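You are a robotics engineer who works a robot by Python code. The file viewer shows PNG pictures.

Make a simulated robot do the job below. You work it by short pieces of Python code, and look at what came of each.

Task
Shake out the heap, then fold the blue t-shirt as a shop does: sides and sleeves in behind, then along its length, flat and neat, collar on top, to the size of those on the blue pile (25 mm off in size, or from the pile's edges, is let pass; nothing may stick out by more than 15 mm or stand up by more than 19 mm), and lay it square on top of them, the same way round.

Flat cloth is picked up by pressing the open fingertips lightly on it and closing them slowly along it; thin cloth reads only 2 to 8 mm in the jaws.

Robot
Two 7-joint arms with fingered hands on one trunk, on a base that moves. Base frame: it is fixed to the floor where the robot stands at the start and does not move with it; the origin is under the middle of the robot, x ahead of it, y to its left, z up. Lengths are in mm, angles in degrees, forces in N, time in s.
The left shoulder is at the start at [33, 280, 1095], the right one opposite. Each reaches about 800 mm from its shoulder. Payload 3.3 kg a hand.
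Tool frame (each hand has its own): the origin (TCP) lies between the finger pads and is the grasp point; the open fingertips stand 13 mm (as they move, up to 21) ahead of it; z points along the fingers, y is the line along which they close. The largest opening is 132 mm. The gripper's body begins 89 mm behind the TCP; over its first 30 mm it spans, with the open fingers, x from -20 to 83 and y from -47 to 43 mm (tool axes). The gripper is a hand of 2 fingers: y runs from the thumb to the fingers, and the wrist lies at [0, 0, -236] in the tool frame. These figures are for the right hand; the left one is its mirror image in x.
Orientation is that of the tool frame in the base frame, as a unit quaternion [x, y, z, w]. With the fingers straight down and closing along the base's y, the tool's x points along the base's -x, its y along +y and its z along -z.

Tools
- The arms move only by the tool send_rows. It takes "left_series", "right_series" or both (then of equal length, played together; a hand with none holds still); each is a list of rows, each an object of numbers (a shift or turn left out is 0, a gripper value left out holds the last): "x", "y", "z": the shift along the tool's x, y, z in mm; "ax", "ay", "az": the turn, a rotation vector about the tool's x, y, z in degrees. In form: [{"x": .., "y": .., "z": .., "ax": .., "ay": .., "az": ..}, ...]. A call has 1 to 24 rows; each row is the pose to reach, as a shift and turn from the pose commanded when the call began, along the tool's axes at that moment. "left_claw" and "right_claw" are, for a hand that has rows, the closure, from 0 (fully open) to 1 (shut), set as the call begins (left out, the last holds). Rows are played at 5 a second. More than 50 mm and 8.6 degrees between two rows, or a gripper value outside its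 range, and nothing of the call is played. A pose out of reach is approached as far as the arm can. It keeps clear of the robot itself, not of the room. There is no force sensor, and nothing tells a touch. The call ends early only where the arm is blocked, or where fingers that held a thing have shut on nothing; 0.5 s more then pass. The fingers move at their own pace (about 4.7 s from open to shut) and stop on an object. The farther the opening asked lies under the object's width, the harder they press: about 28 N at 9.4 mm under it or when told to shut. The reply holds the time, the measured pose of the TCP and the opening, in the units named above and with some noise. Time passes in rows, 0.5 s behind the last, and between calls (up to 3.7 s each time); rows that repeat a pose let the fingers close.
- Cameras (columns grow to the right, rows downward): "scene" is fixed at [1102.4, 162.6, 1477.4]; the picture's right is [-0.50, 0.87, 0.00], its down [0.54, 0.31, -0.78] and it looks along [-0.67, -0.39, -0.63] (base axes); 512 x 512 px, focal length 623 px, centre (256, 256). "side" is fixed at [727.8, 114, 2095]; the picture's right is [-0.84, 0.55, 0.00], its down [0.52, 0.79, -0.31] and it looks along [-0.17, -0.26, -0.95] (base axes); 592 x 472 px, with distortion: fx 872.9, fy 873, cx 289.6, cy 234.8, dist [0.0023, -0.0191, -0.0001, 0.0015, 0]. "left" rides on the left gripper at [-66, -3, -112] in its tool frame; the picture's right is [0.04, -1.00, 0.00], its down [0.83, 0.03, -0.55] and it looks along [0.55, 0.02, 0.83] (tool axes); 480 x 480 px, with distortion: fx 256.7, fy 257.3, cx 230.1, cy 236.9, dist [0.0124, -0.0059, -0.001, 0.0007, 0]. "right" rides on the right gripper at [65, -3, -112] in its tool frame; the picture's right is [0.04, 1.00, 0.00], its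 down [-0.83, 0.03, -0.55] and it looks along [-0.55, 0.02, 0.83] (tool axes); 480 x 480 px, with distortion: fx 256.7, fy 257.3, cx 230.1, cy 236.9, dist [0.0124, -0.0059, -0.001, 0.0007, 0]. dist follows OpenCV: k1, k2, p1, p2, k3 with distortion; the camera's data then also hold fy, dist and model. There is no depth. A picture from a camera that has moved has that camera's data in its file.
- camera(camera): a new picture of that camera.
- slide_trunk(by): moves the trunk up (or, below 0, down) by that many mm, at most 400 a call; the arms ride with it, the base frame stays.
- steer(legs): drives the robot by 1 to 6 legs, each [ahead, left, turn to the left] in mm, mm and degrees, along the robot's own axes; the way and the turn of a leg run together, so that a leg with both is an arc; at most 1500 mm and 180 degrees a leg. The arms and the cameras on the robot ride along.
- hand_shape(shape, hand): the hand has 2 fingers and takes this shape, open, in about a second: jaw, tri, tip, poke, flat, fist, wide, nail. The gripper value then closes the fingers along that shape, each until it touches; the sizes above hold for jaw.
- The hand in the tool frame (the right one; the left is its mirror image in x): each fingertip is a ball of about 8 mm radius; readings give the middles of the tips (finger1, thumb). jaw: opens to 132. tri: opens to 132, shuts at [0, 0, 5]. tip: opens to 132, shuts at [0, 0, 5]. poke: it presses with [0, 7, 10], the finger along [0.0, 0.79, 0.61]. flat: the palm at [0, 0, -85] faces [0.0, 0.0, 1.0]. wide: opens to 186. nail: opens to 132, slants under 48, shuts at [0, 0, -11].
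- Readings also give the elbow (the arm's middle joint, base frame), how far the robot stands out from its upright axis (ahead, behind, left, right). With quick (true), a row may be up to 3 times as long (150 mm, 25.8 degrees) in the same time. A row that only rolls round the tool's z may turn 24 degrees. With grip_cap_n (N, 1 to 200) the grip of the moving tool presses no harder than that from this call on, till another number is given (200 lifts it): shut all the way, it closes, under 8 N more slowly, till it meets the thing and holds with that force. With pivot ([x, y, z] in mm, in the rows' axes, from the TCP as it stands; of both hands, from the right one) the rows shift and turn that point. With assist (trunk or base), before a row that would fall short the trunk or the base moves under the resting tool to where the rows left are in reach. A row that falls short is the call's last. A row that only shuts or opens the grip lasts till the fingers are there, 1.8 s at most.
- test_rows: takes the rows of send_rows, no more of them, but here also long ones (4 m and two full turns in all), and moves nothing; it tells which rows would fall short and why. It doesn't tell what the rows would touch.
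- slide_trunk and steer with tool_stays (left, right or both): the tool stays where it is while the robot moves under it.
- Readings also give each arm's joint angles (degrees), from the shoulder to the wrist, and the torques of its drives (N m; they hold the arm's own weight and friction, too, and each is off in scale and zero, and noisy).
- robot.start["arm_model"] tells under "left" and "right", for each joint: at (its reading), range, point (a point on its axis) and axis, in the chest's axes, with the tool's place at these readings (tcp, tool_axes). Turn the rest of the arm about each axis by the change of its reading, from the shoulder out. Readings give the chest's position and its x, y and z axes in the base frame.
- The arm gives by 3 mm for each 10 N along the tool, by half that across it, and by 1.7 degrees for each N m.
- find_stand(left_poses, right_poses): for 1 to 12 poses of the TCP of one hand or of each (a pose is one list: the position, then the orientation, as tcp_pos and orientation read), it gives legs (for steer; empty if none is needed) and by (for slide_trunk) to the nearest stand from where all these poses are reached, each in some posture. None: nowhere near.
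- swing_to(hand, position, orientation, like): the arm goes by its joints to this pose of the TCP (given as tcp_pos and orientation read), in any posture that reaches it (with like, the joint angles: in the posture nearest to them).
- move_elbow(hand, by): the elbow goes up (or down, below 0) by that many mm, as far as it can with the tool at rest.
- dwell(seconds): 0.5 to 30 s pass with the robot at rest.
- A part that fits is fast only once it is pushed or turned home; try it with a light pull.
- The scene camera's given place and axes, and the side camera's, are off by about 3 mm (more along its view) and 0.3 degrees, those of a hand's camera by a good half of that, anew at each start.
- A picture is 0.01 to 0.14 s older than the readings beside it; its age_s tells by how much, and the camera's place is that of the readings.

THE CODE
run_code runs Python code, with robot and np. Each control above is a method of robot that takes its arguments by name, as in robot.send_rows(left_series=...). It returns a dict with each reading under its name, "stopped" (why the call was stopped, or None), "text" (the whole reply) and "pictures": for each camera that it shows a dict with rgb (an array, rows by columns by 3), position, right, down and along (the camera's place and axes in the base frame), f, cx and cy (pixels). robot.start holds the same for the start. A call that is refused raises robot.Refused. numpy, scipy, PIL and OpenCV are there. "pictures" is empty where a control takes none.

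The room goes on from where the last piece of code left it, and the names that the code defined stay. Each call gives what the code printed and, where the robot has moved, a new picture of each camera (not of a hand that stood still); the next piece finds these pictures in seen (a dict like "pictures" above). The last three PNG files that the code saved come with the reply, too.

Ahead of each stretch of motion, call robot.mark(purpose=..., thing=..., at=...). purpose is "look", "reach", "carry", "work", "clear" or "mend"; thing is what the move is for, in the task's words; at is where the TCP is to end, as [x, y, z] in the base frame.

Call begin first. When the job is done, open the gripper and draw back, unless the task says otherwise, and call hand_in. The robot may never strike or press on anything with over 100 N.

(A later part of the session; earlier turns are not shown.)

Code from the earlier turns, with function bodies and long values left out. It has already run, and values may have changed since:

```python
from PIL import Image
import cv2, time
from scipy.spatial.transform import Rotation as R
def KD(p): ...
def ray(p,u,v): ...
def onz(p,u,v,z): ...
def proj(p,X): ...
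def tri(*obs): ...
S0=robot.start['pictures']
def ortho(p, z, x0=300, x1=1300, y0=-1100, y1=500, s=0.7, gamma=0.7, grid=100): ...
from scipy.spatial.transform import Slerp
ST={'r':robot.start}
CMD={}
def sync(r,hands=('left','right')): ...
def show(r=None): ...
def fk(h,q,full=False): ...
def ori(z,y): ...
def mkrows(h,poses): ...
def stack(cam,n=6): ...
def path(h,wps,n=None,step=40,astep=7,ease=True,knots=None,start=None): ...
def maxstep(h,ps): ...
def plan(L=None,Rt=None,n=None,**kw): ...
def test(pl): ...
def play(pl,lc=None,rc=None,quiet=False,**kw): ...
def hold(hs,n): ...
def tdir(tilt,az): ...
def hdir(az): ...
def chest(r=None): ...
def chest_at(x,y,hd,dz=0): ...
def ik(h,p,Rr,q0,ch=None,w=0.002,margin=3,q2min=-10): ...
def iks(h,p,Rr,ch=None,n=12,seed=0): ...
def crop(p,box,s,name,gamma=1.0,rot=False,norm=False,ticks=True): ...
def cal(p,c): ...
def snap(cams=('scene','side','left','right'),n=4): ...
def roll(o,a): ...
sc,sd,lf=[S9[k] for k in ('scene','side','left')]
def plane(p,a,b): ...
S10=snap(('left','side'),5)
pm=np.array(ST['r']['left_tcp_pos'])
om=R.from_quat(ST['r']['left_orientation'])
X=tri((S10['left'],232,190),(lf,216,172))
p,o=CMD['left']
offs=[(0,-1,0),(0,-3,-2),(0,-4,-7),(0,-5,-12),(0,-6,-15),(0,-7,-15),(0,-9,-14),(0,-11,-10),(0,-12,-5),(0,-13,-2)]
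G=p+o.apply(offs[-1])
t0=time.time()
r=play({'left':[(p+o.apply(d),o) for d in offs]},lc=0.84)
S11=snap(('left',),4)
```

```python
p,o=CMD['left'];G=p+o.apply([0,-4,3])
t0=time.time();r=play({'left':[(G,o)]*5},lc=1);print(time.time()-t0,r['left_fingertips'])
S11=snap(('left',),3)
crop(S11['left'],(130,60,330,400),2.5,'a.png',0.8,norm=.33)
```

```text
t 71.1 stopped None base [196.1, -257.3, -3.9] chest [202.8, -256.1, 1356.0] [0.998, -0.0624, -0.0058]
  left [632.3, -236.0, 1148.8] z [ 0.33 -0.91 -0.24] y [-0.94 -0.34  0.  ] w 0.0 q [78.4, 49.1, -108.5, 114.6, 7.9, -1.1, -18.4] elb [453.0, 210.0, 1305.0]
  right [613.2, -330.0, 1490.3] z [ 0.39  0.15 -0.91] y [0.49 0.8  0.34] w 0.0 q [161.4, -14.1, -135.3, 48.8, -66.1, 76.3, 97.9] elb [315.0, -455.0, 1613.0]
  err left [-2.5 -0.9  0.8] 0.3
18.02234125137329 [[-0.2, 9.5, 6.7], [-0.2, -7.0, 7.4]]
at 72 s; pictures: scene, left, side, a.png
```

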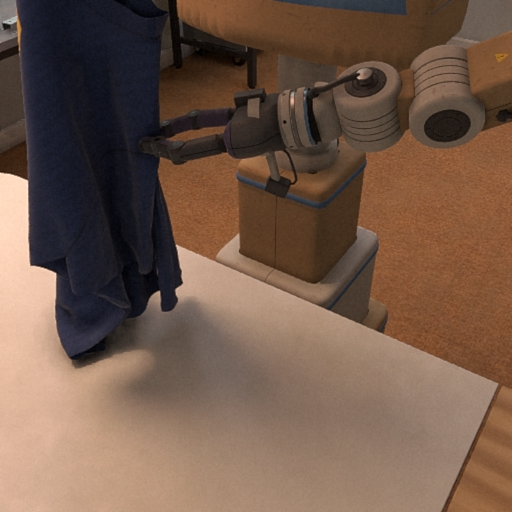

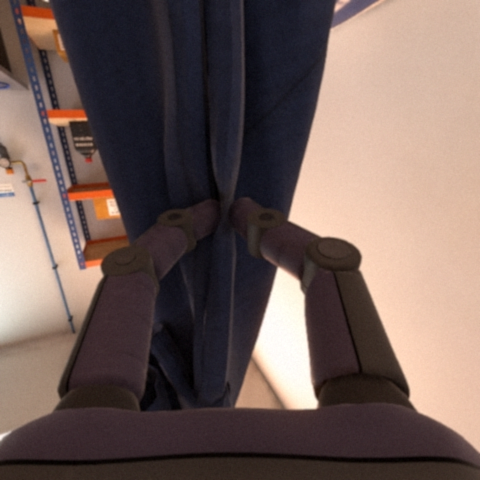

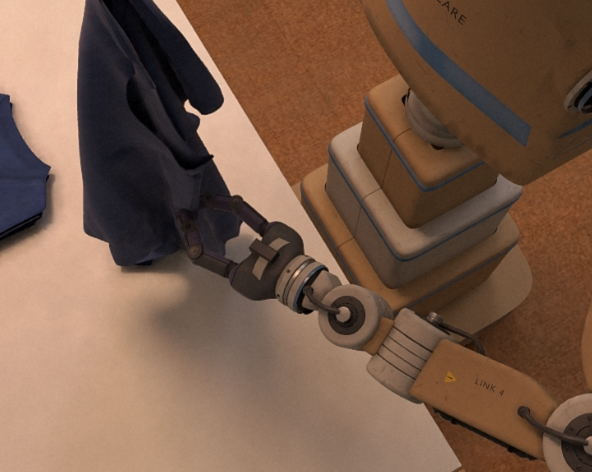

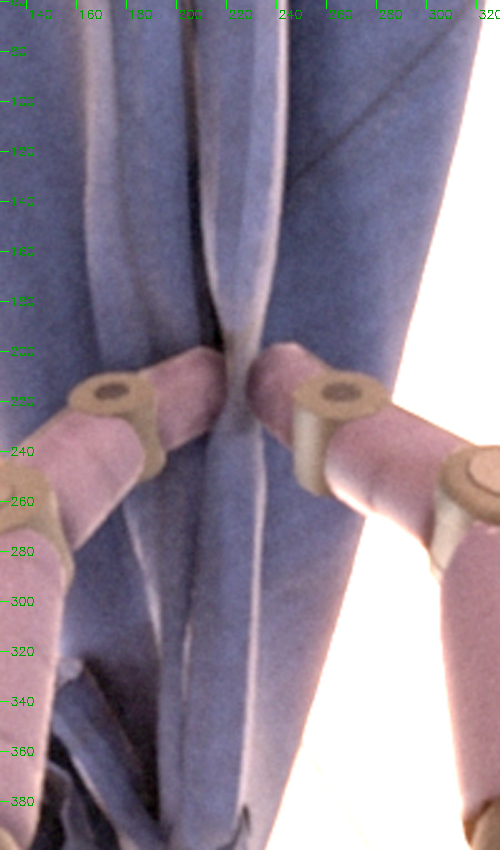

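```python
HD=-3.6
ex,ey=hdir(HD),hdir(HD+90);ez=np.array([0,0,1.])
pL,oL0=CMD['left'];pR,oR0=CMD['right']
Cn=np.array([540,-280,1500.])
oH=ori(tdir(25,HD),-ex)
n=18;u=np.cumsum([.4,.8]+[1]*(n-4)+[.8,.4]);u/=u[-1]
d0=pL-pR;d1=ey*356
Rs=[];Ls=[]
slR=Slerp([0,1],R.concatenate([oR0,oH]));slL=Slerp([0,1],R.concatenate([oL0,oH]))
for x in u:
    r_=pR+(Cn-ey*178-pR)*x
    d=d0*(1-x)+d1*x;d=d/np.linalg.norm(d)*(np.linalg.norm(d0)*(1-x)+356*x-25*np.sin(np.pi*x))
    Rs.append((r_,slR(x)));Ls.append((r_+d,slL(x)))
pl={'left':Ls,'right':Rs}
print(maxstep('left',Ls),maxstep('right',Rs),np.degrees((oR0.inv()*oH).as_rotvec()))
r=test(pl)
if 'every row' in r['text']:
    t0=time.time()
    robot.mark(purpose='work',thing="spread the t-shirt by its shoulders",at=Ls[-1][0].round().tolist())
    r=play(pl);print(r['left_fingertips'],r['right_fingertips'],time.time()-t0)
```

```text
(np.float64(27.887808198494287), np.float64(4.720705845904397)) (np.float64(9.41093521449533), np.float64(7.480058719793045)) [  11.48728442    3.74572313 -122.07648302]
TEST 18 rows: left hand would fall short: row 17, 18 (row 17: joint 1, 5 at its end (1 is at the shoulder); short by 18.0 mm and 4.0 degrees; the last pose is in reach with the trunk moved by -50.0 mm; with assist the robot looks for a place from which the rows are in reach)
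right hand would fall short: row 12, 13, 14, 15, 16, 17, 18 (row 12: joint 1, 5 at its end (1 is at the shoulder); short by 6.0 mm and 4.0 degrees; the last pose is in reach with the trunk moved by 50.0 mm; with assist the robot looks for a place from which the rows are in reach)
left fingertips at the last pose, as now bent (base frame): [[545.0, -103.0, 1491.0], [559.0, -104.0, 1499.0]]
right fingertips at the last pose, as now bent (base frame): [[521.0, -457.0, 1490.0], [534.0, -458.0, 1497.0]]
at 72 s; pictures: scene, side
```

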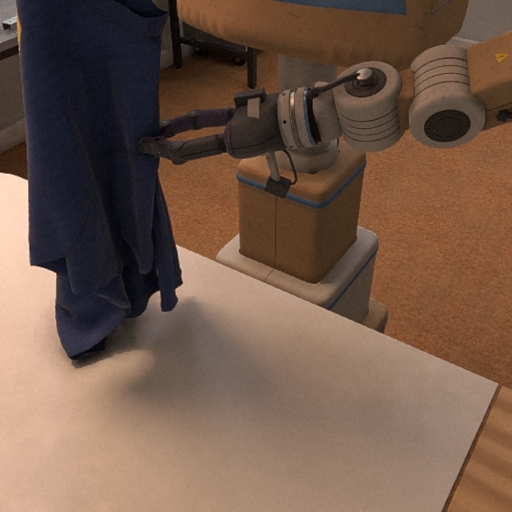

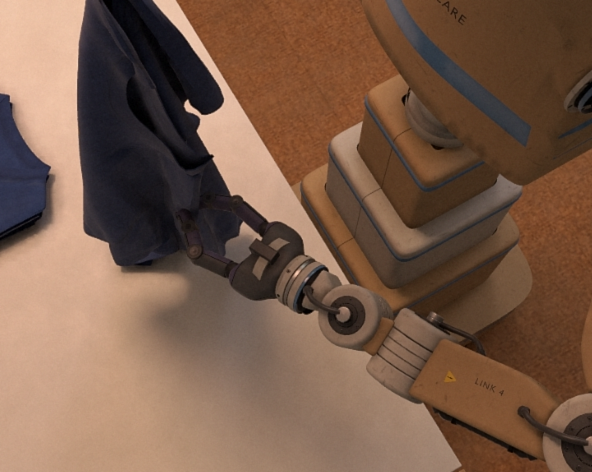

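```python
Cn=np.array([625,-282,1490.])
oHL=ori(tdir(34,HD-18),-ex);oHR=ori(tdir(34,HD+18),-ex)
d1=ey*356
Rs=[];Ls=[]
slR=Slerp([0,1],R.concatenate([oR0,oHR]));slL=Slerp([0,1],R.concatenate([oL0,oHL]))
for x in u:
    r_=pR+(Cn-ey*178-pR)*x
    d=d0*(1-x)+d1*x;d=d/np.linalg.norm(d)*(np.linalg.norm(d0)*(1-x)+356*x-25*np.sin(np.pi*x))
    Rs.append((r_,slR(x)));Ls.append((r_+d,slL(x)))
pl={'left':Ls,'right':Rs}
print(maxstep('left',Ls),maxstep('right',Rs))
r=test(pl)
if 'every row' in r['text']:
    t0=time.time()
    robot.mark(purpose='work',thing="spread the t-shirt by its shoulders",at=Ls[-1][0].round().tolist())
    r=play(pl);print(r['left_fingertips'],r['right_fingertips'],time.time()-t0)
```

```text
(np.float64(26.764420151510354), np.float64(4.0591007932666425)) (np.float64(7.905737656331665), np.float64(7.184287458807928))
TEST 18 rows: every row is in reach
left fingertips at the last pose, as now bent (base frame): [[631.0, -108.0, 1480.0], [644.0, -106.0, 1490.0]]
right fingertips at the last pose, as now bent (base frame): [[608.0, -458.0, 1479.0], [620.0, -460.0, 1488.0]]
t 76.4 stopped None base [196.1, -257.3, -3.9] chest [201.9, -257.9, 1355.7] [0.998, -0.0624, -0.0052]
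  left [635.0, -105.4, 1490.7] z [ 0.52 -0.2  -0.83] y [-0.85 -0.06 -0.52] w 0.0 q [162.9, 17.4, -116.8, 78.1, -75.9, 45.2, -23.7] elb [336.0, 77.0, 1625.0]
  right [611.2, -460.6, 1489.9] z [ 0.54  0.14 -0.83] y [-0.84  0.17 -0.52] w 0.0 q [165.7, 16.9, -121.5, 80.9, -69.4, 47.6, -19.0] elb [282.0, -606.0, 1629.0]
  err left [-1.2 -1.   0.7] 0.3
  err right [-2.6 -1.  -0.1] 0.5
[[-0.2, 9.5, 6.7], [-0.1, -7.0, 7.1]] [[0.1, 8.7, 6.6], [-0.3, -6.2, 7.1]] 76.48166918754578
at 77 s; pictures: scene, right, left, side
```

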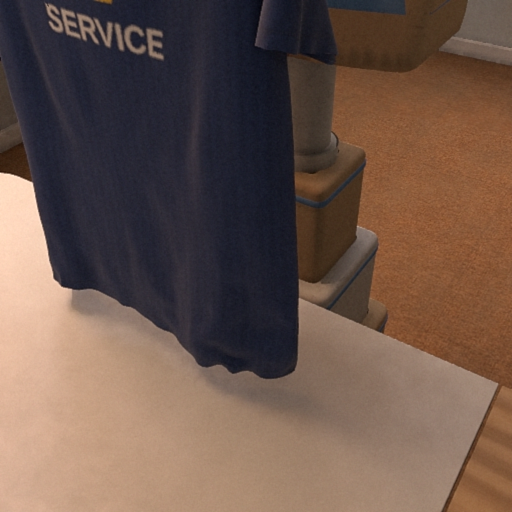

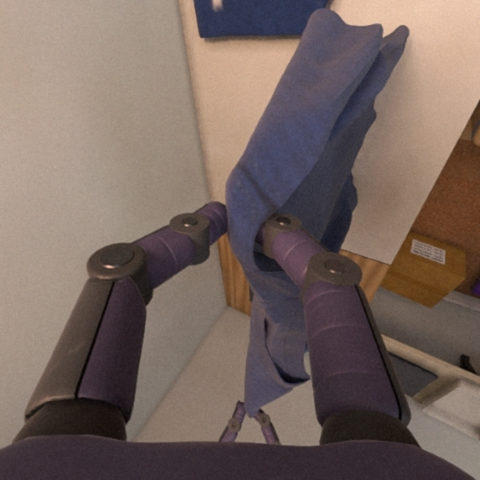

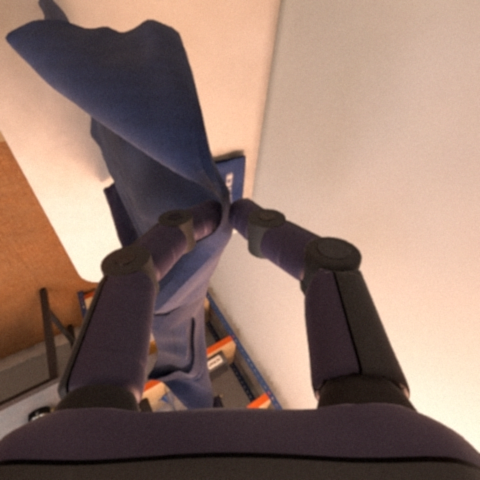

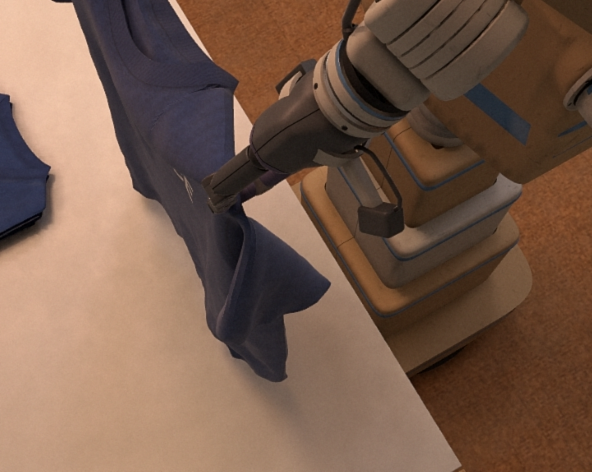

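```python
S12=snap(n=3);sc,sd,lf,rt=[S12[k] for k in ('scene','side','left','right')]
print('hemL',tri((sc,295,373),(sd,285,378)),'hemR',tri((sc,56,282),(sd,135,188)))
print('sleeveL',tri((sc,336,60),(sd,329,284)),tri((sc,256,46),(sd,219,338)))
print('ctipL',tri((sd,238,82),(lf,150,385)))
crop(sc,(0,0,360,400),2.6,'a.png',0.8,norm=.45)
crop(sd,(60,0,350,400),2.6,'b.png',0.8,norm=.5)
crop(rt,(190,0,420,440),2.4,'c.png',0.8,norm=.7)
```

```text
hemL (array([624.9, -58. , 856.5]), [0.1, 0.1]) hemR (array([ 662.2, -420.8,  879.1]), [5.4, 5.4])
sleeveL (array([ 569.2,  -58.8, 1249. ]), [0.6, 0.6]) (array([ 695.3,  -66.5, 1300.8]), [6.3, 6.3])
ctipL (array([ 579.1, -171.7, 1513.9]), [8.8, 8.8])
at 79 s; pictures: a.png, b.png, c.png
```

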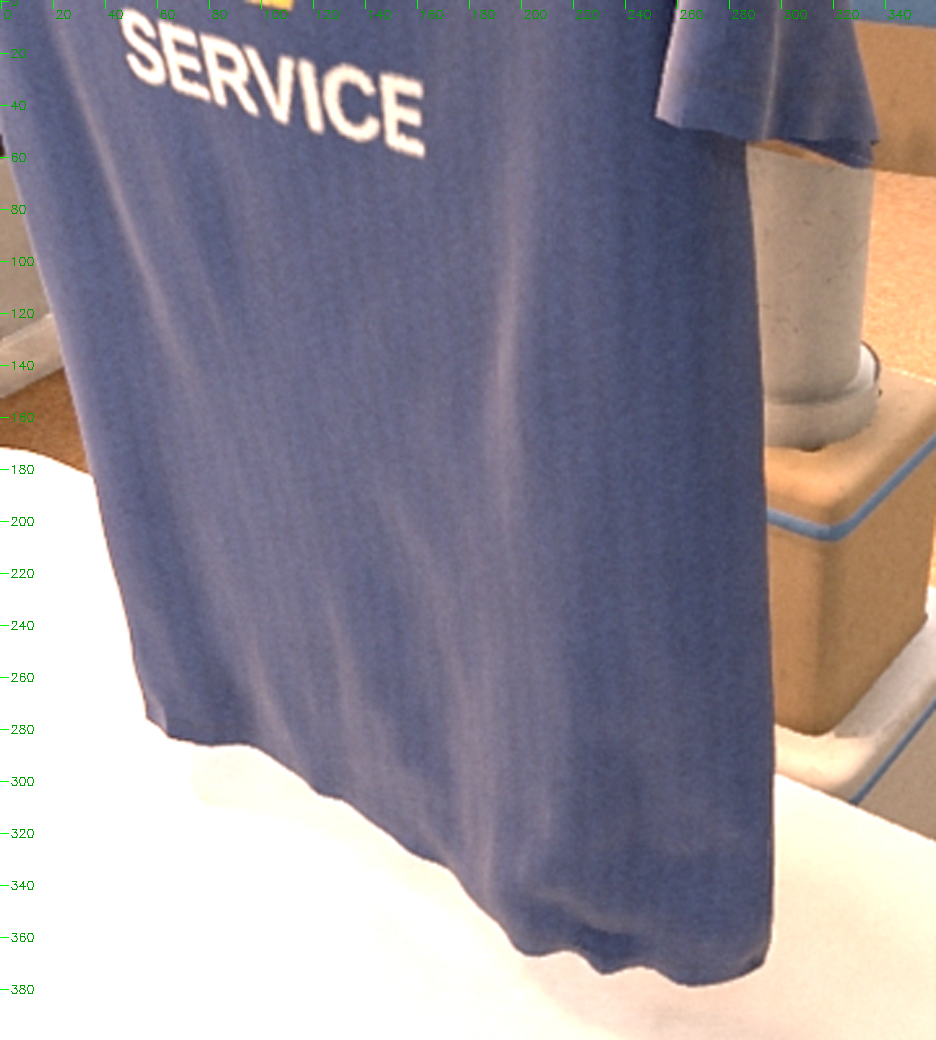

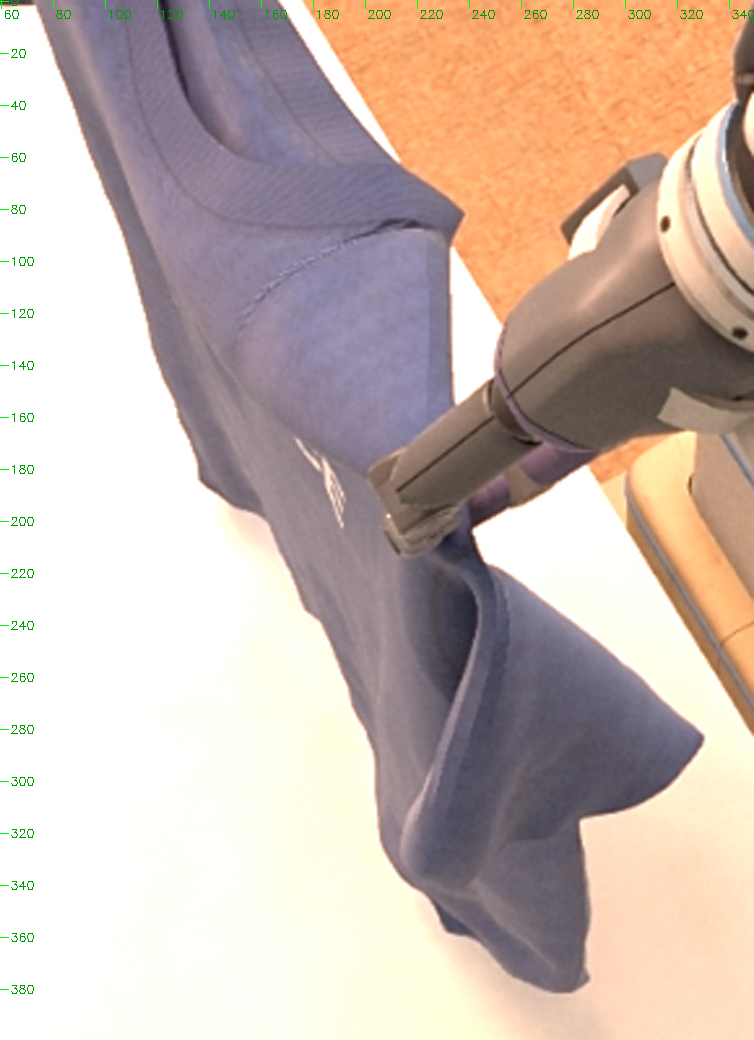

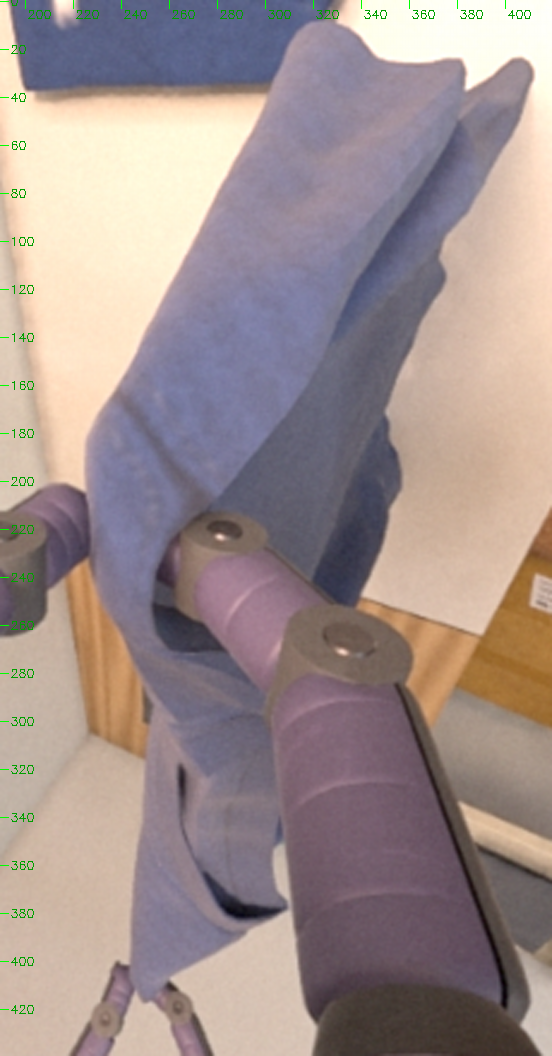

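```python
for nm,p,uv in [('box',S0['left'],(88,155)),('box',S0['left'],(65,172)),('box',S0['right'],(385,205)),('box',S0['right'],(412,150)),('book',S0['left'],(112,188)),('box2',S0['left'],(137,295)),('base FL',S0['left'],(178,128)),('base FR',S0['left'],(303,125))]:
    print(nm,onz(p,*uv,0).round(),onz(p,*uv,150).round())
def wz(o,a): return R.from_euler('z',a,degrees=True)*o
def pair(c,half): return np.array(c,float)+ey*half,np.array(c,float)-ey*half
seq=[(25,0),(70,10),(70,10),(-15,-5),(-15,-5),(80,15),(80,15),(-15,-5),(-15,-5),(50,5),(50,5),(25,0),(20,0)]
Ls=[];Rs=[]
for i,(dx,dz) in enumerate(seq):
    a,b=pair(Cn+ex*dx+ez*dz,179);f=min(1,(i+1)/5)
    Ls.append((a,roll(oHL,-28*f)));Rs.append((b,roll(oHR,0)))
pl={'left':Ls,'right':Rs}
r=test(pl)
if 'every row' in r['text']:
    t0=time.time()
    robot.mark(purpose='work',thing="shake out the t-shirt",at=Ls[-1][0].round().tolist())
    r=play(pl,quick=True);print(r['left_fingertips'],r['right_fingertips'],time.time()-t0)
```

```text
box [ 90. 696.   0.] [130. 612. 150.]
box [ 15. 834.   0.] [ 64. 733. 150.]
box [784. 623.   0.] [713. 520. 150.]
box [506. 642.   0.] [470. 536. 150.]
book [-73. 634.   0.] [-13. 558. 150.]
box2 [-822.  689.    0.] [-667.  606.  150.]
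base FL [191. 264.   0.] [219. 235. 150.]
base FR [ 183. -278.    0.] [ 211. -240.  150.]
TEST 13 rows: every row is in reach
left fingertips at the last pose, as now bent (base frame): [[651.0, -112.0, 1482.0], [663.0, -104.0, 1488.0]]
right fingertips at the last pose, as now bent (base frame): [[628.0, -460.0, 1479.0], [640.0, -463.0, 1488.0]]
t 83.2 stopped None base [196.1, -257.3, -3.9] chest [202.3, -258.0, 1355.3] [0.998, -0.0624, -0.0055]
  left [656.4, -105.9, 1490.1] z [ 0.52 -0.2  -0.83] y [-0.78 -0.5  -0.36] w 0.0 q [161.4, 15.0, -120.6, 73.4, -73.2, 46.4, 2.0] elb [345.0, 66.0, 1624.0]
  right [632.9, -462.3, 1489.1] z [ 0.54  0.14 -0.83] y [-0.84  0.17 -0.52] w 0.0 q [160.7, 15.4, -118.3, 73.9, -74.6, 44.8, -24.9] elb [306.0, -598.0, 1623.0]
  err left [ 0.2 -1.3  0.1] 0.3
  err right [-0.8 -0.4 -0.9] 0.6
[[-0.2, 9.5, 6.7], [-0.1, -7.0, 7.1]] [[0.1, 8.7, 6.6], [-0.3, -6.2, 7.1]] 66.52289819717407
at 84 s; pictures: scene, right, left, side
```

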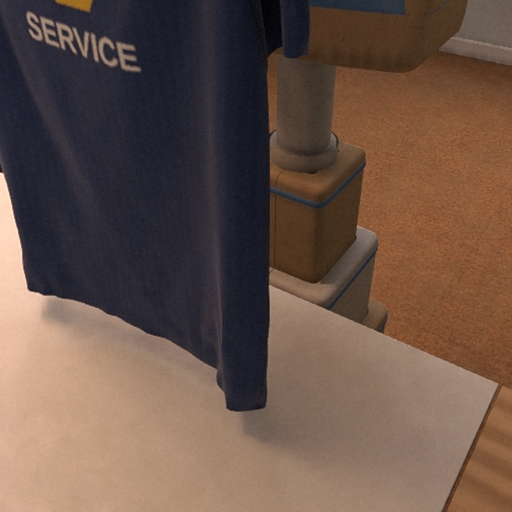

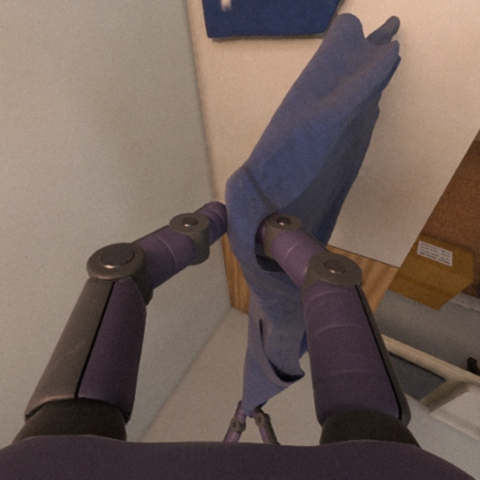

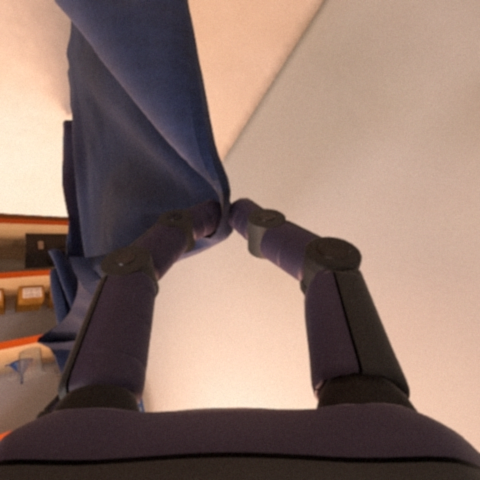

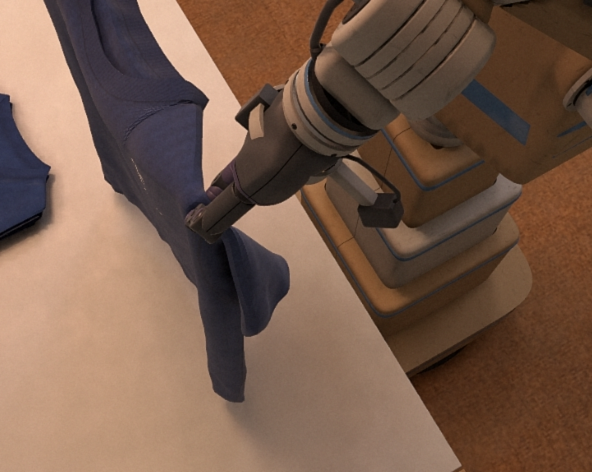

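```python
O=np.array([463,-110,0.])
def T(u,v,z=0): return O+ex*u+ey*v+ez*z
def UV(p): p=np.array(p,float);return np.array([(p-O)@ex,(p-O)@ey,p[2]])
def steer_to(u,v,hd=HD,**kw):
    x,y,h=ST['r']['robot x, y, heading'];d=T(u,v)-np.array([x,y,0])
    leg=[float(d@hdir(h)),float(d@hdir(h+90)),float(hd-h)];print('leg',np.round(leg,1))
    r=robot.steer(legs=[leg],**kw);sync(r)
    if r['stopped']: print(r['text'])
    return r
t0=time.time()
robot.mark(purpose='carry',thing="t-shirt, to the table's edge",at=T(-70,0,1230).round().tolist())
r=steer_to(-520,0);show()
r=robot.slide_trunk(by=-255);sync(r);show();print(UV(r['left_tcp_pos']),UV(r['right_tcp_pos']),r['left_fingertips'],r['right_fingertips'],time.time()-t0)
```

```text
leg [-263.7  162.4    0.3]
t 87.8 stopped None base [-57.5, -75.6, -3.4] chest [-52.4, -79.5, 1355.3] [0.9982, -0.0595, -0.005]
  left [401.5, 73.9, 1490.4] z [ 0.52 -0.2  -0.83] y [-0.78 -0.51 -0.37] w 0.0 q [161.4, 14.9, -120.6, 73.3, -73.2, 46.5, 2.0] elb [90.0, 244.0, 1624.0]
  right [379.1, -282.5, 1489.3] z [ 0.54  0.14 -0.83] y [-0.84  0.17 -0.52] w 0.0 q [160.7, 15.3, -118.4, 73.8, -74.6, 44.8, -25.0] elb [53.0, -420.0, 1623.0]
t 91.9 stopped None base [-57.4, -75.6, -3.4] chest [-40.2, -80.5, 1100.4] [0.9962, -0.0594, -0.0631]
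  left [401.5, 73.2, 1235.7] z [ 0.52 -0.2  -0.83] y [-0.78 -0.51 -0.37] w 0.0 q [161.6, 16.9, -110.2, 72.4, -83.7, 40.6, -1.7] elb [112.0, 251.0, 1362.0]
  right [379.4, -283.1, 1235.1] z [ 0.54  0.14 -0.83] y [-0.84  0.17 -0.52] w 0.0 q [161.3, 17.2, -109.1, 73.2, -83.9, 39.7, -28.0] elb [72.0, -428.0, 1362.0]
[ -72.88186698  178.9768797  1235.7       ] [ -72.56599557 -178.00771412 1235.1       ] [[-0.2, 9.5, 6.7], [-0.1, -7.0, 7.1]] [[0.1, 8.7, 6.6], [-0.3, -6.2, 7.1]] 107.03797960281372
at 92 s; pictures: scene, right, left, side
```

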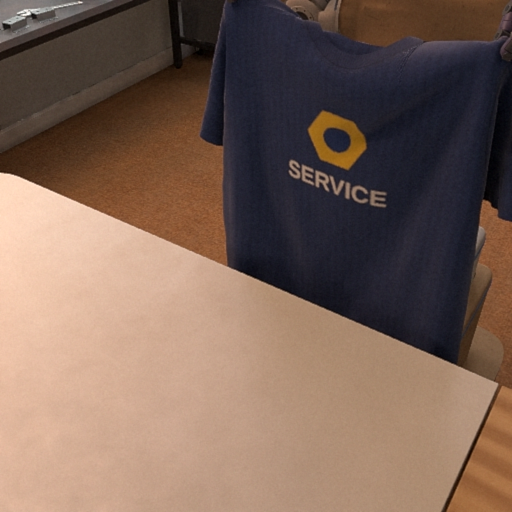

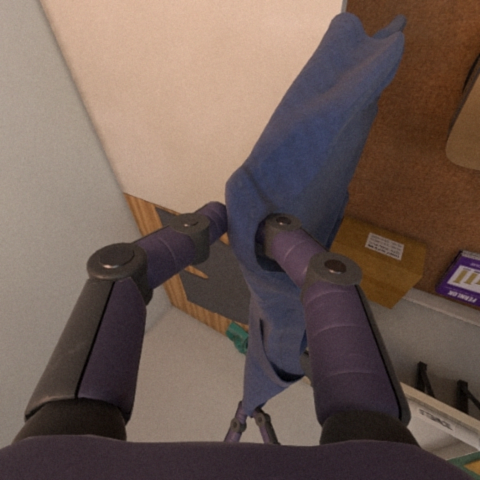

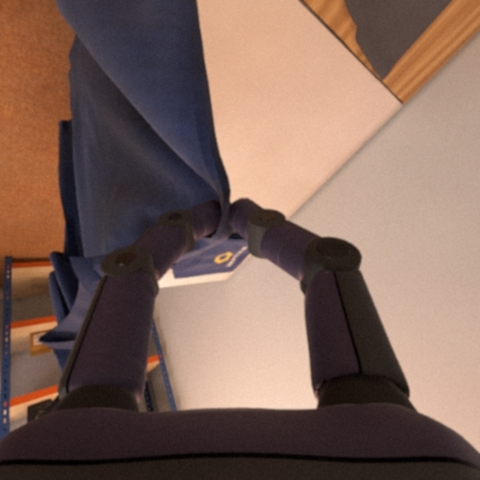

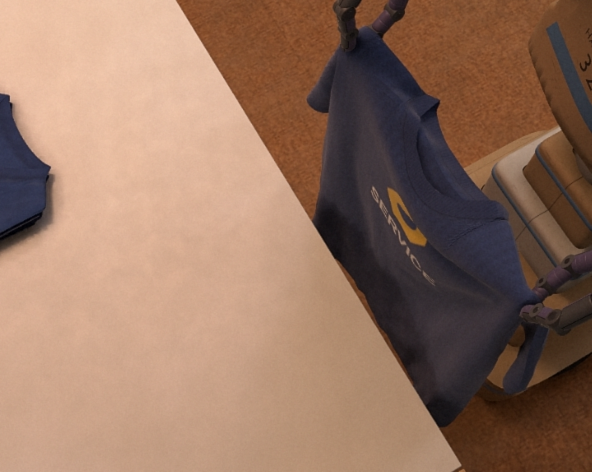

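```python
def oS(tilt,inb,rl):
    return roll(ori(tdir(tilt,HD-inb),-ex),-rl),roll(ori(tdir(tilt,HD+inb),-ex),rl)
def sym(wps,v0=0):
    L=[];Rr=[]
    for u_,hv,z,os_ in wps:
        L.append((T(u_,v0+hv,z),os_[0]));Rr.append((T(u_,v0-hv,z),os_[1]))
    return dict(L=L,Rt=Rr)
pl=plan(**sym([(-58,181,1010,oS(34,16,25)),(5,182,915,oS(36,14,28)),(150,182,885,oS(40,12,30))]),step=32)
r=test(pl)
if 'every row' in r['text']:
    t0=time.time()
    robot.mark(purpose='work',thing="lay the t-shirt face down on the table",at=T(150,182,885).round().tolist())
    r=play(pl);print(r['left_fingertips'],r['right_fingertips'],time.time()-t0)
```

```text
TEST 18 rows: every row is in reach
left fingertips at the last pose, as now bent (base frame): [[621.0, 56.0, 876.0], [632.0, 65.0, 884.0]]
right fingertips at the last pose, as now bent (base frame): [[599.0, -295.0, 876.0], [608.0, -304.0, 883.0]]
t 97.2 stopped None base [-57.4, -75.6, -3.4] chest [-37.9, -80.5, 1100.1] [0.9961, -0.0594, -0.0653]
  left [622.9, 62.5, 884.7] z [ 0.62 -0.17 -0.77] y [-0.71 -0.54 -0.45] w 0.0 q [109.2, 16.2, -119.0, 65.7, -42.5, -2.7, -1.6] elb [275.0, 239.0, 1165.0]
  right [600.2, -301.1, 884.9] z [ 0.64  0.1  -0.77] y [-0.63  0.63 -0.45] w 0.0 q [109.1, 16.4, -118.5, 66.2, -43.0, -3.4, -1.2] elb [235.0, -436.0, 1164.0]
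  err left [-1.2  0.3 -0.3] 0.1
  err right [-1.1 -0.  -0.1] 0.2
[[-0.2, 9.5, 6.7], [-0.1, -7.0, 7.1]] [[0.1, 8.7, 6.6], [-0.3, -6.2, 7.1]] 85.5737726688385
at 98 s; pictures: scene, right, left, side
```

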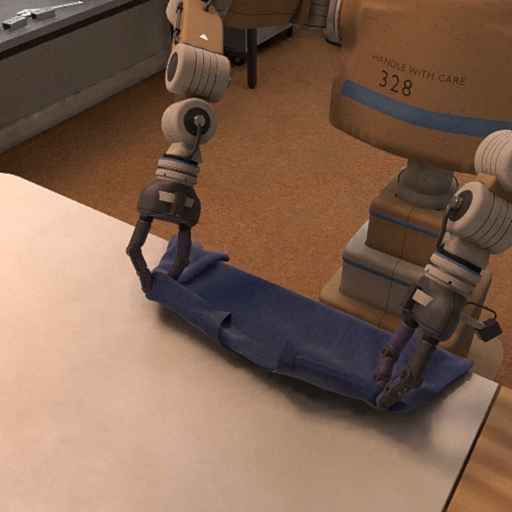

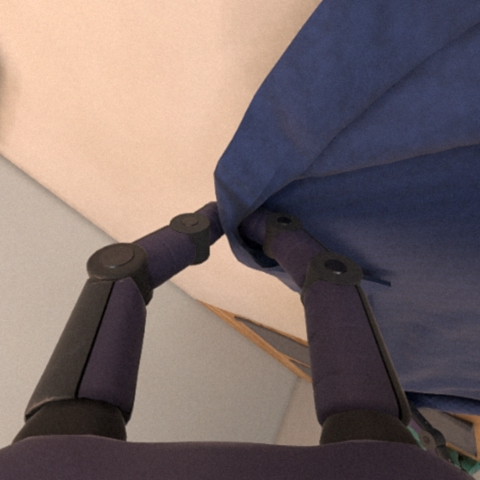

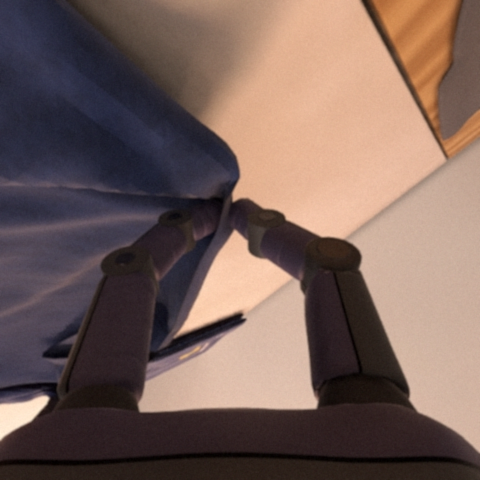

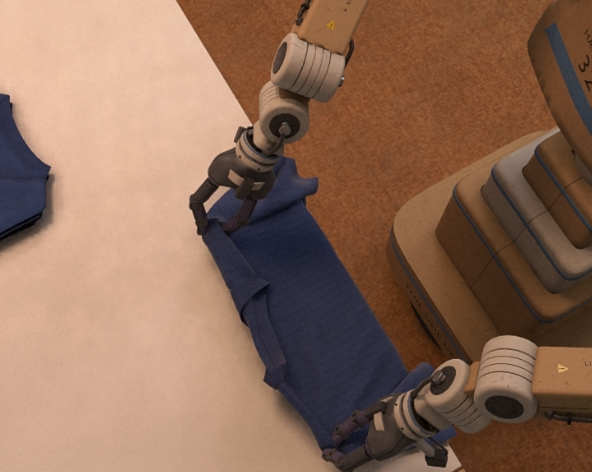

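```python
S13=snap(('scene','side'),3);sc,sd=S13['scene'],S13['side']
crop(sc,(120,210,500,440),3,'a.png',0.8,norm=.6)
crop(sd,(170,130,470,472),3,'b.png',0.8,norm=.6)
```

```text
at 98 s; pictures: a.png, b.png
```

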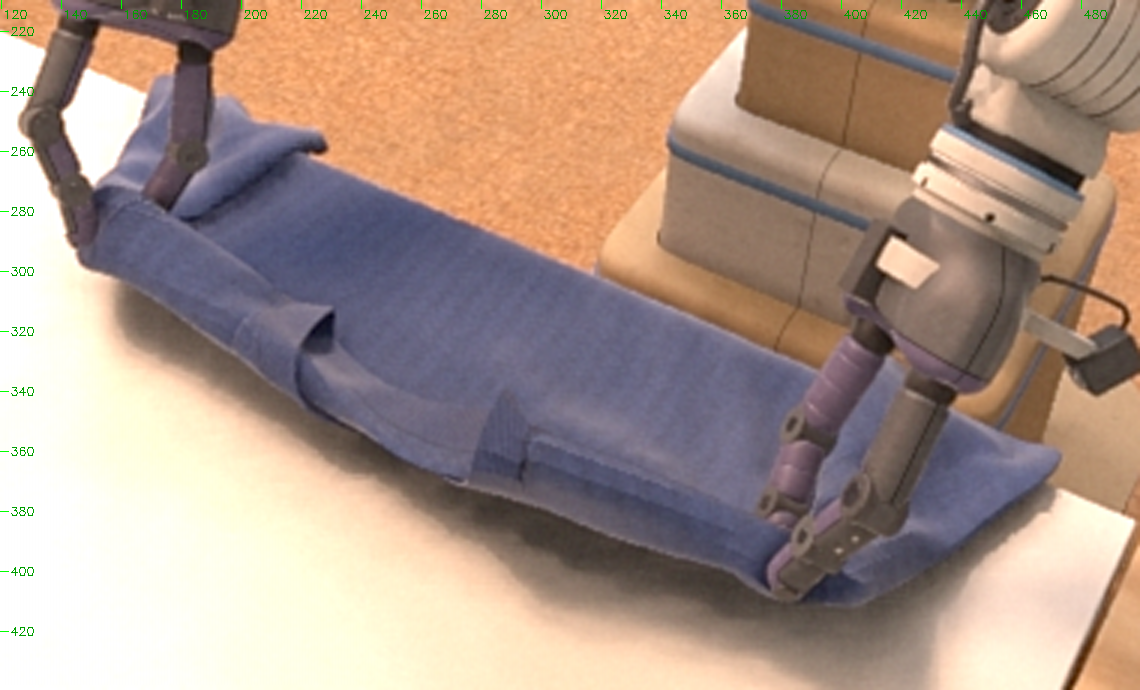

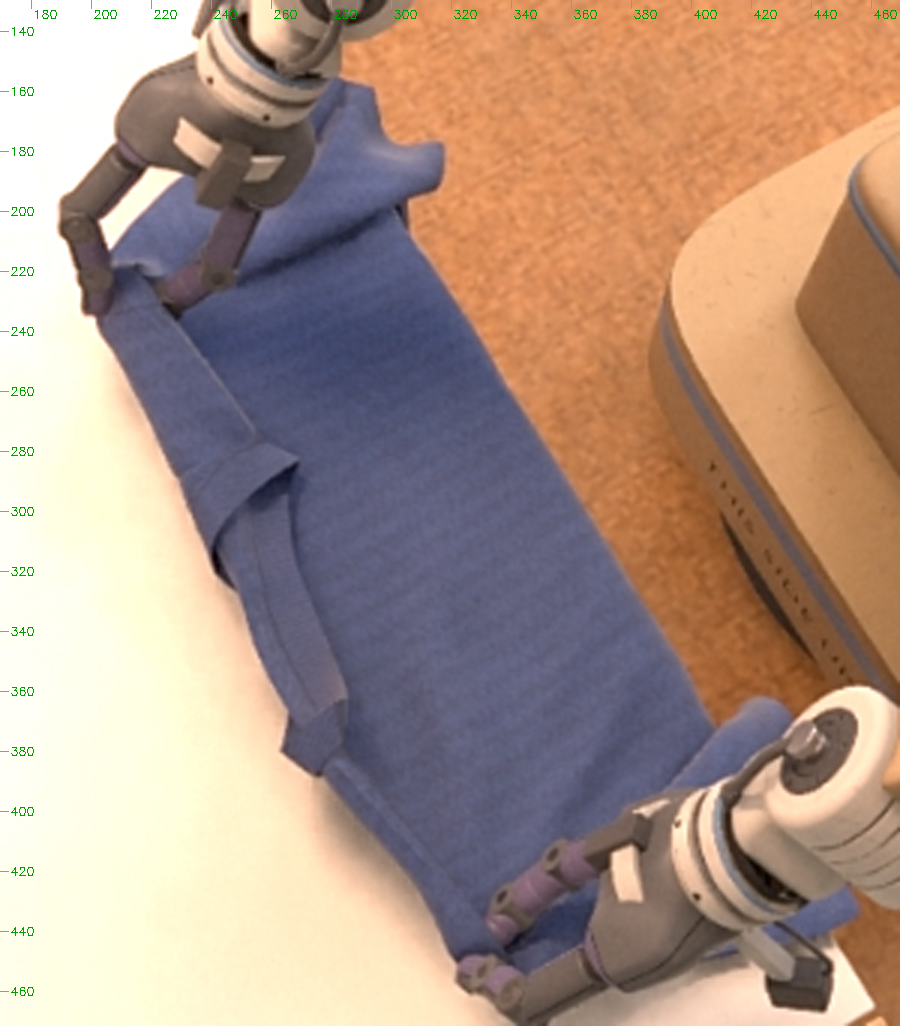

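```python
pl=plan(**sym([(165,180,882,oS(40,8,75))]))
r=test(pl)
if 'every row' in r['text']:
    t0=time.time()
    robot.mark(purpose='work',thing="lay the t-shirt face down on the table",at=T(165,180,882).round().tolist())
    r=play(pl);print(r['left_fingertips'],r['right_fingertips'],time.time()-t0)
    S13=snap(('scene','side'),2);sc,sd=S13['scene'],S13['side']
    crop(sc,(110,220,490,450),2.6,'a.png',0.8,norm=.6)
```

```text
TEST 9 rows: every row is in reach
left fingertips at the last pose, as now bent (base frame): [[640.0, 50.0, 876.0], [644.0, 65.0, 878.0]]
right fingertips at the last pose, as now bent (base frame): [[619.0, -291.0, 876.0], [620.0, -306.0, 878.0]]
t 100.7 stopped None base [-57.4, -75.6, -3.4] chest [-37.7, -80.6, 1100.1] [0.9961, -0.0594, -0.0655]
  left [638.0, 59.3, 882.0] z [ 0.63 -0.13 -0.77] y [-0.26 -0.96 -0.05] w 0.0 q [102.3, 13.5, -105.4, 55.2, -50.7, -8.6, 30.3] elb [282.0, 223.0, 1137.0]
  right [615.6, -300.2, 881.7] z [ 0.64  0.05 -0.77] y [-0.14  0.99 -0.05] w 0.0 q [102.2, 13.6, -105.1, 55.4, -51.0, -9.0, 30.4] elb [244.0, -420.0, 1137.0]
  err left [-1.  0.  0.] 0.1
  err right [-0.8 -0.2 -0.3] 0.3
[[-0.2, 9.5, 6.7], [-0.1, -7.0, 7.1]] [[0.1, 8.7, 6.6], [-0.3, -6.2, 7.1]] 42.00897574424744
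at 102 s; pictures: scene, right, left, side, a.png
```

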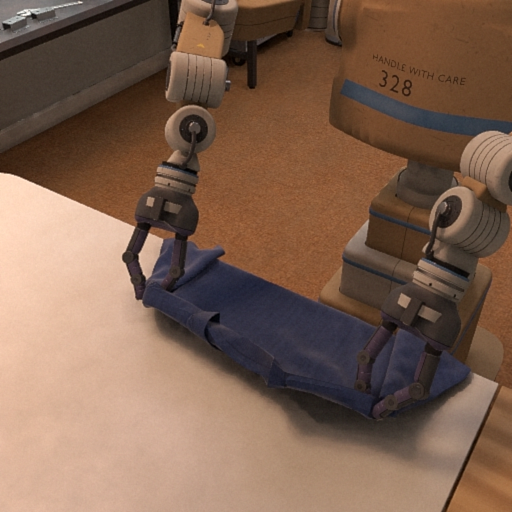

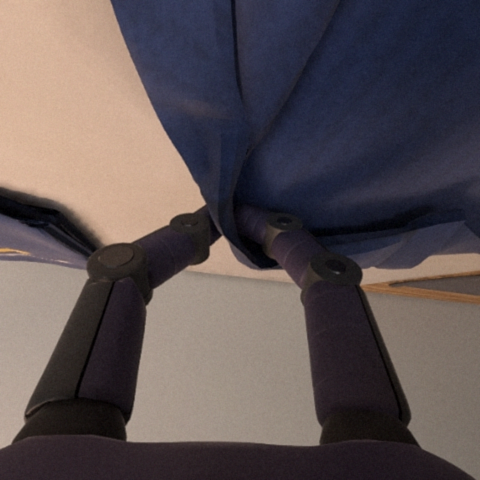

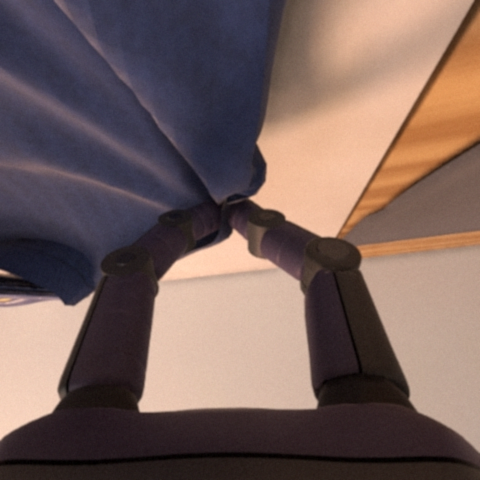

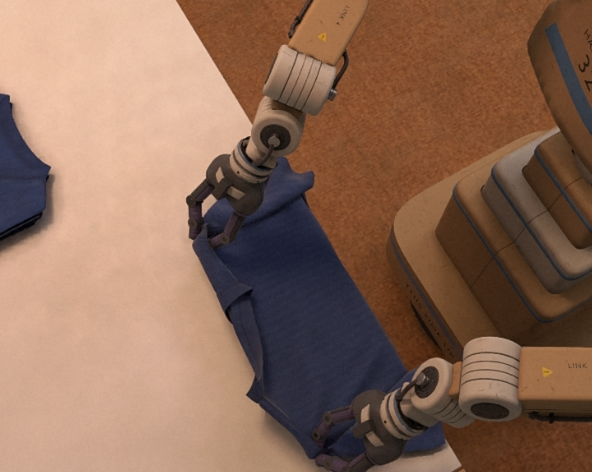

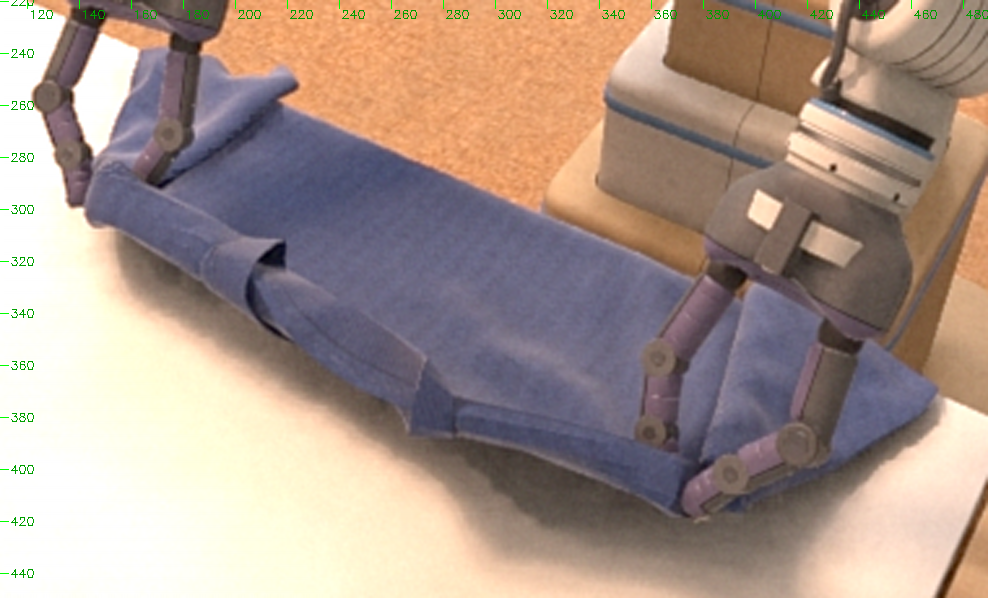

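```python
t0=time.time()
robot.mark(purpose='work',thing="lay the t-shirt face down on the table",at=T(545,180,882).round().tolist())
r=steer_to(-140,0);show();print(UV(r['left_tcp_pos']),UV(r['right_tcp_pos']),r['left_fingertips'],r['right_fingertips'],time.time()-t0)
```

```text
leg [ 3.815e+02 -3.000e+00 -2.000e-01]
t 105.4 stopped None base [322.3, -105.9, -3.8] chest [343.5, -106.8, 1100.0] [0.9957, -0.0639, -0.0666]
  left [1019.4, 30.0, 881.9] z [ 0.63 -0.13 -0.76] y [-0.26 -0.96 -0.05] w 0.0 q [102.3, 13.7, -105.3, 55.6, -50.7, -8.9, 30.4] elb [663.0, 196.0, 1137.0]
  right [995.3, -329.2, 881.9] z [ 0.64  0.04 -0.77] y [-0.13  0.99 -0.05] w 0.0 q [102.3, 13.5, -105.0, 55.6, -51.3, -9.4, 30.8] elb [622.0, -447.0, 1137.0]
[546.51139896 174.66038705 881.9       ] [ 545.01330942 -185.34406533  881.9       ] [[-0.2, 9.5, 6.7], [-0.1, -7.0, 7.1]] [[0.1, 8.7, 6.6], [-0.3, -6.2, 7.1]] 77.52501106262207
at 106 s; pictures: scene, right, left, side
```

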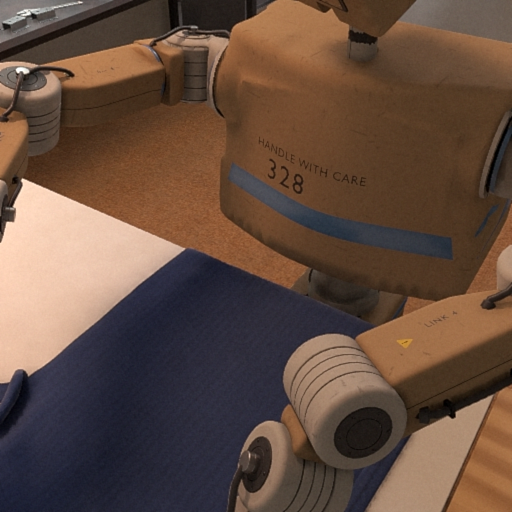

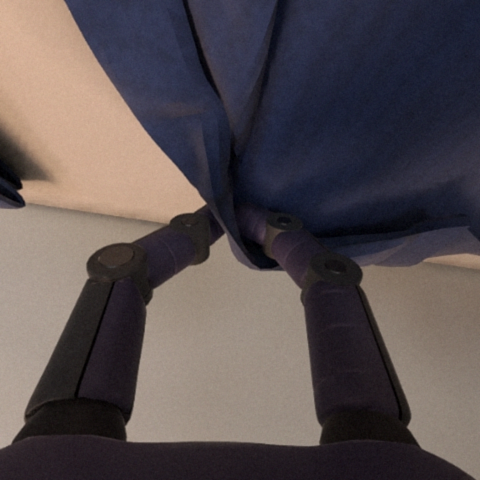

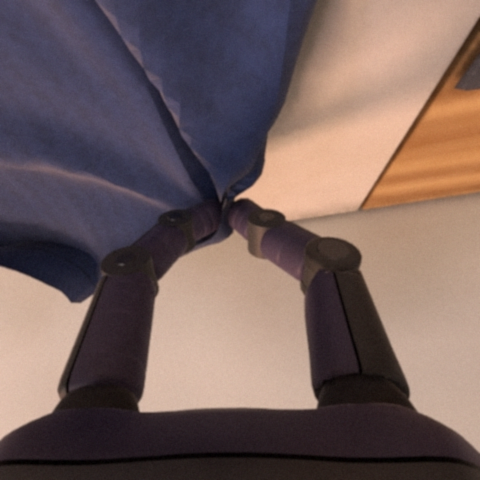

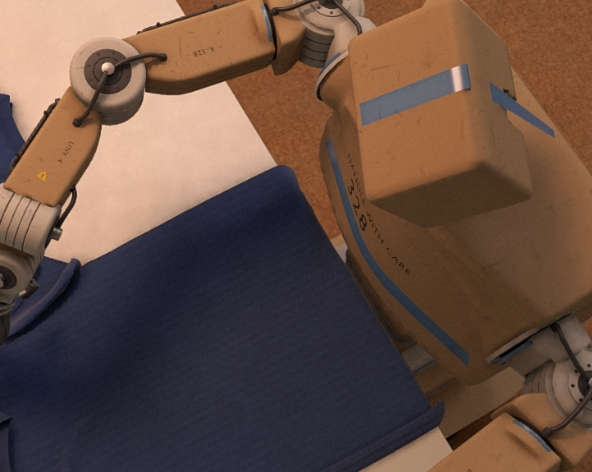

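```python
ZT=825.
def top(p,z=None,u0=-120,u1=760,v0=-420,v1=420,s=1.2,gamma=0.8,norm=.7,grid=50,lines=(),pts=()):
    z=ZT+3 if z is None else z
    H=int((u1-u0)*s);W=int((v1-v0)*s)
    U,V=np.meshgrid(u1-(np.arange(H)+.5)/s,v1-(np.arange(W)+.5)/s,indexing='ij')
    X=O+U.reshape(-1,1)*ex+V.reshape(-1,1)*ey+ez*z
    uv=proj(p,X).astype(np.float32)
    im=cv2.remap(p['rgb'],uv[:,0].reshape(H,W),uv[:,1].reshape(H,W),cv2.INTER_CUBIC)
    im=np.ascontiguousarray((255*np.clip(im/255./norm,0,1)**gamma).astype(np.uint8))
    ov=im.copy()
    for u_ in range(int(np.ceil(u0/grid)*grid),int(u1)+1,grid):
        for v_ in range(int(np.ceil(v0/grid)*grid),int(v1)+1,grid):
            cv2.drawMarker(ov,(int((v1-v_)*s),int((u1-u_)*s)),(0,255,0),cv2.MARKER_CROSS,6,1)
    for v_ in lines: cv2.line(ov,(int((v1-v_)*s),0),(int((v1-v_)*s),H),(255,60,60),1)
    im=cv2.addWeighted(im,.45,ov,.55,0)
    for u_,v_ in pts: cv2.circle(im,(int((v1-v_)*s),int((u1-u_)*s)),4,(255,0,0),1)
    for u_ in range(int(np.ceil(u0/grid)*grid),int(u1)+1,grid): cv2.putText(im,str(u_),(2,int((u1-u_)*s)+4),0,.42,(255,0,0),1)
    for v_ in range(int(np.ceil(v0/grid)*grid),int(v1)+1,grid): cv2.putText(im,str(v_),(int((v1-v_)*s)-12,12),0,.42,(255,0,0),1)
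    return im
def sv(im,n): Image.fromarray(im).save(n)
S14=snap(n=3)
sv(top(S14['side'],u1=560,v0=-350,v1=350,s=1.4,norm=.55),'a.png')
crop(S14['side'],(330,350,500,472),6,'b.png',0.8,norm=.5)
crop(S14['scene'],(320,380,480,512),5,'c.png',0.8,norm=.5)
```

```text
at 107 s; pictures: a.png, b.png, c.png
```

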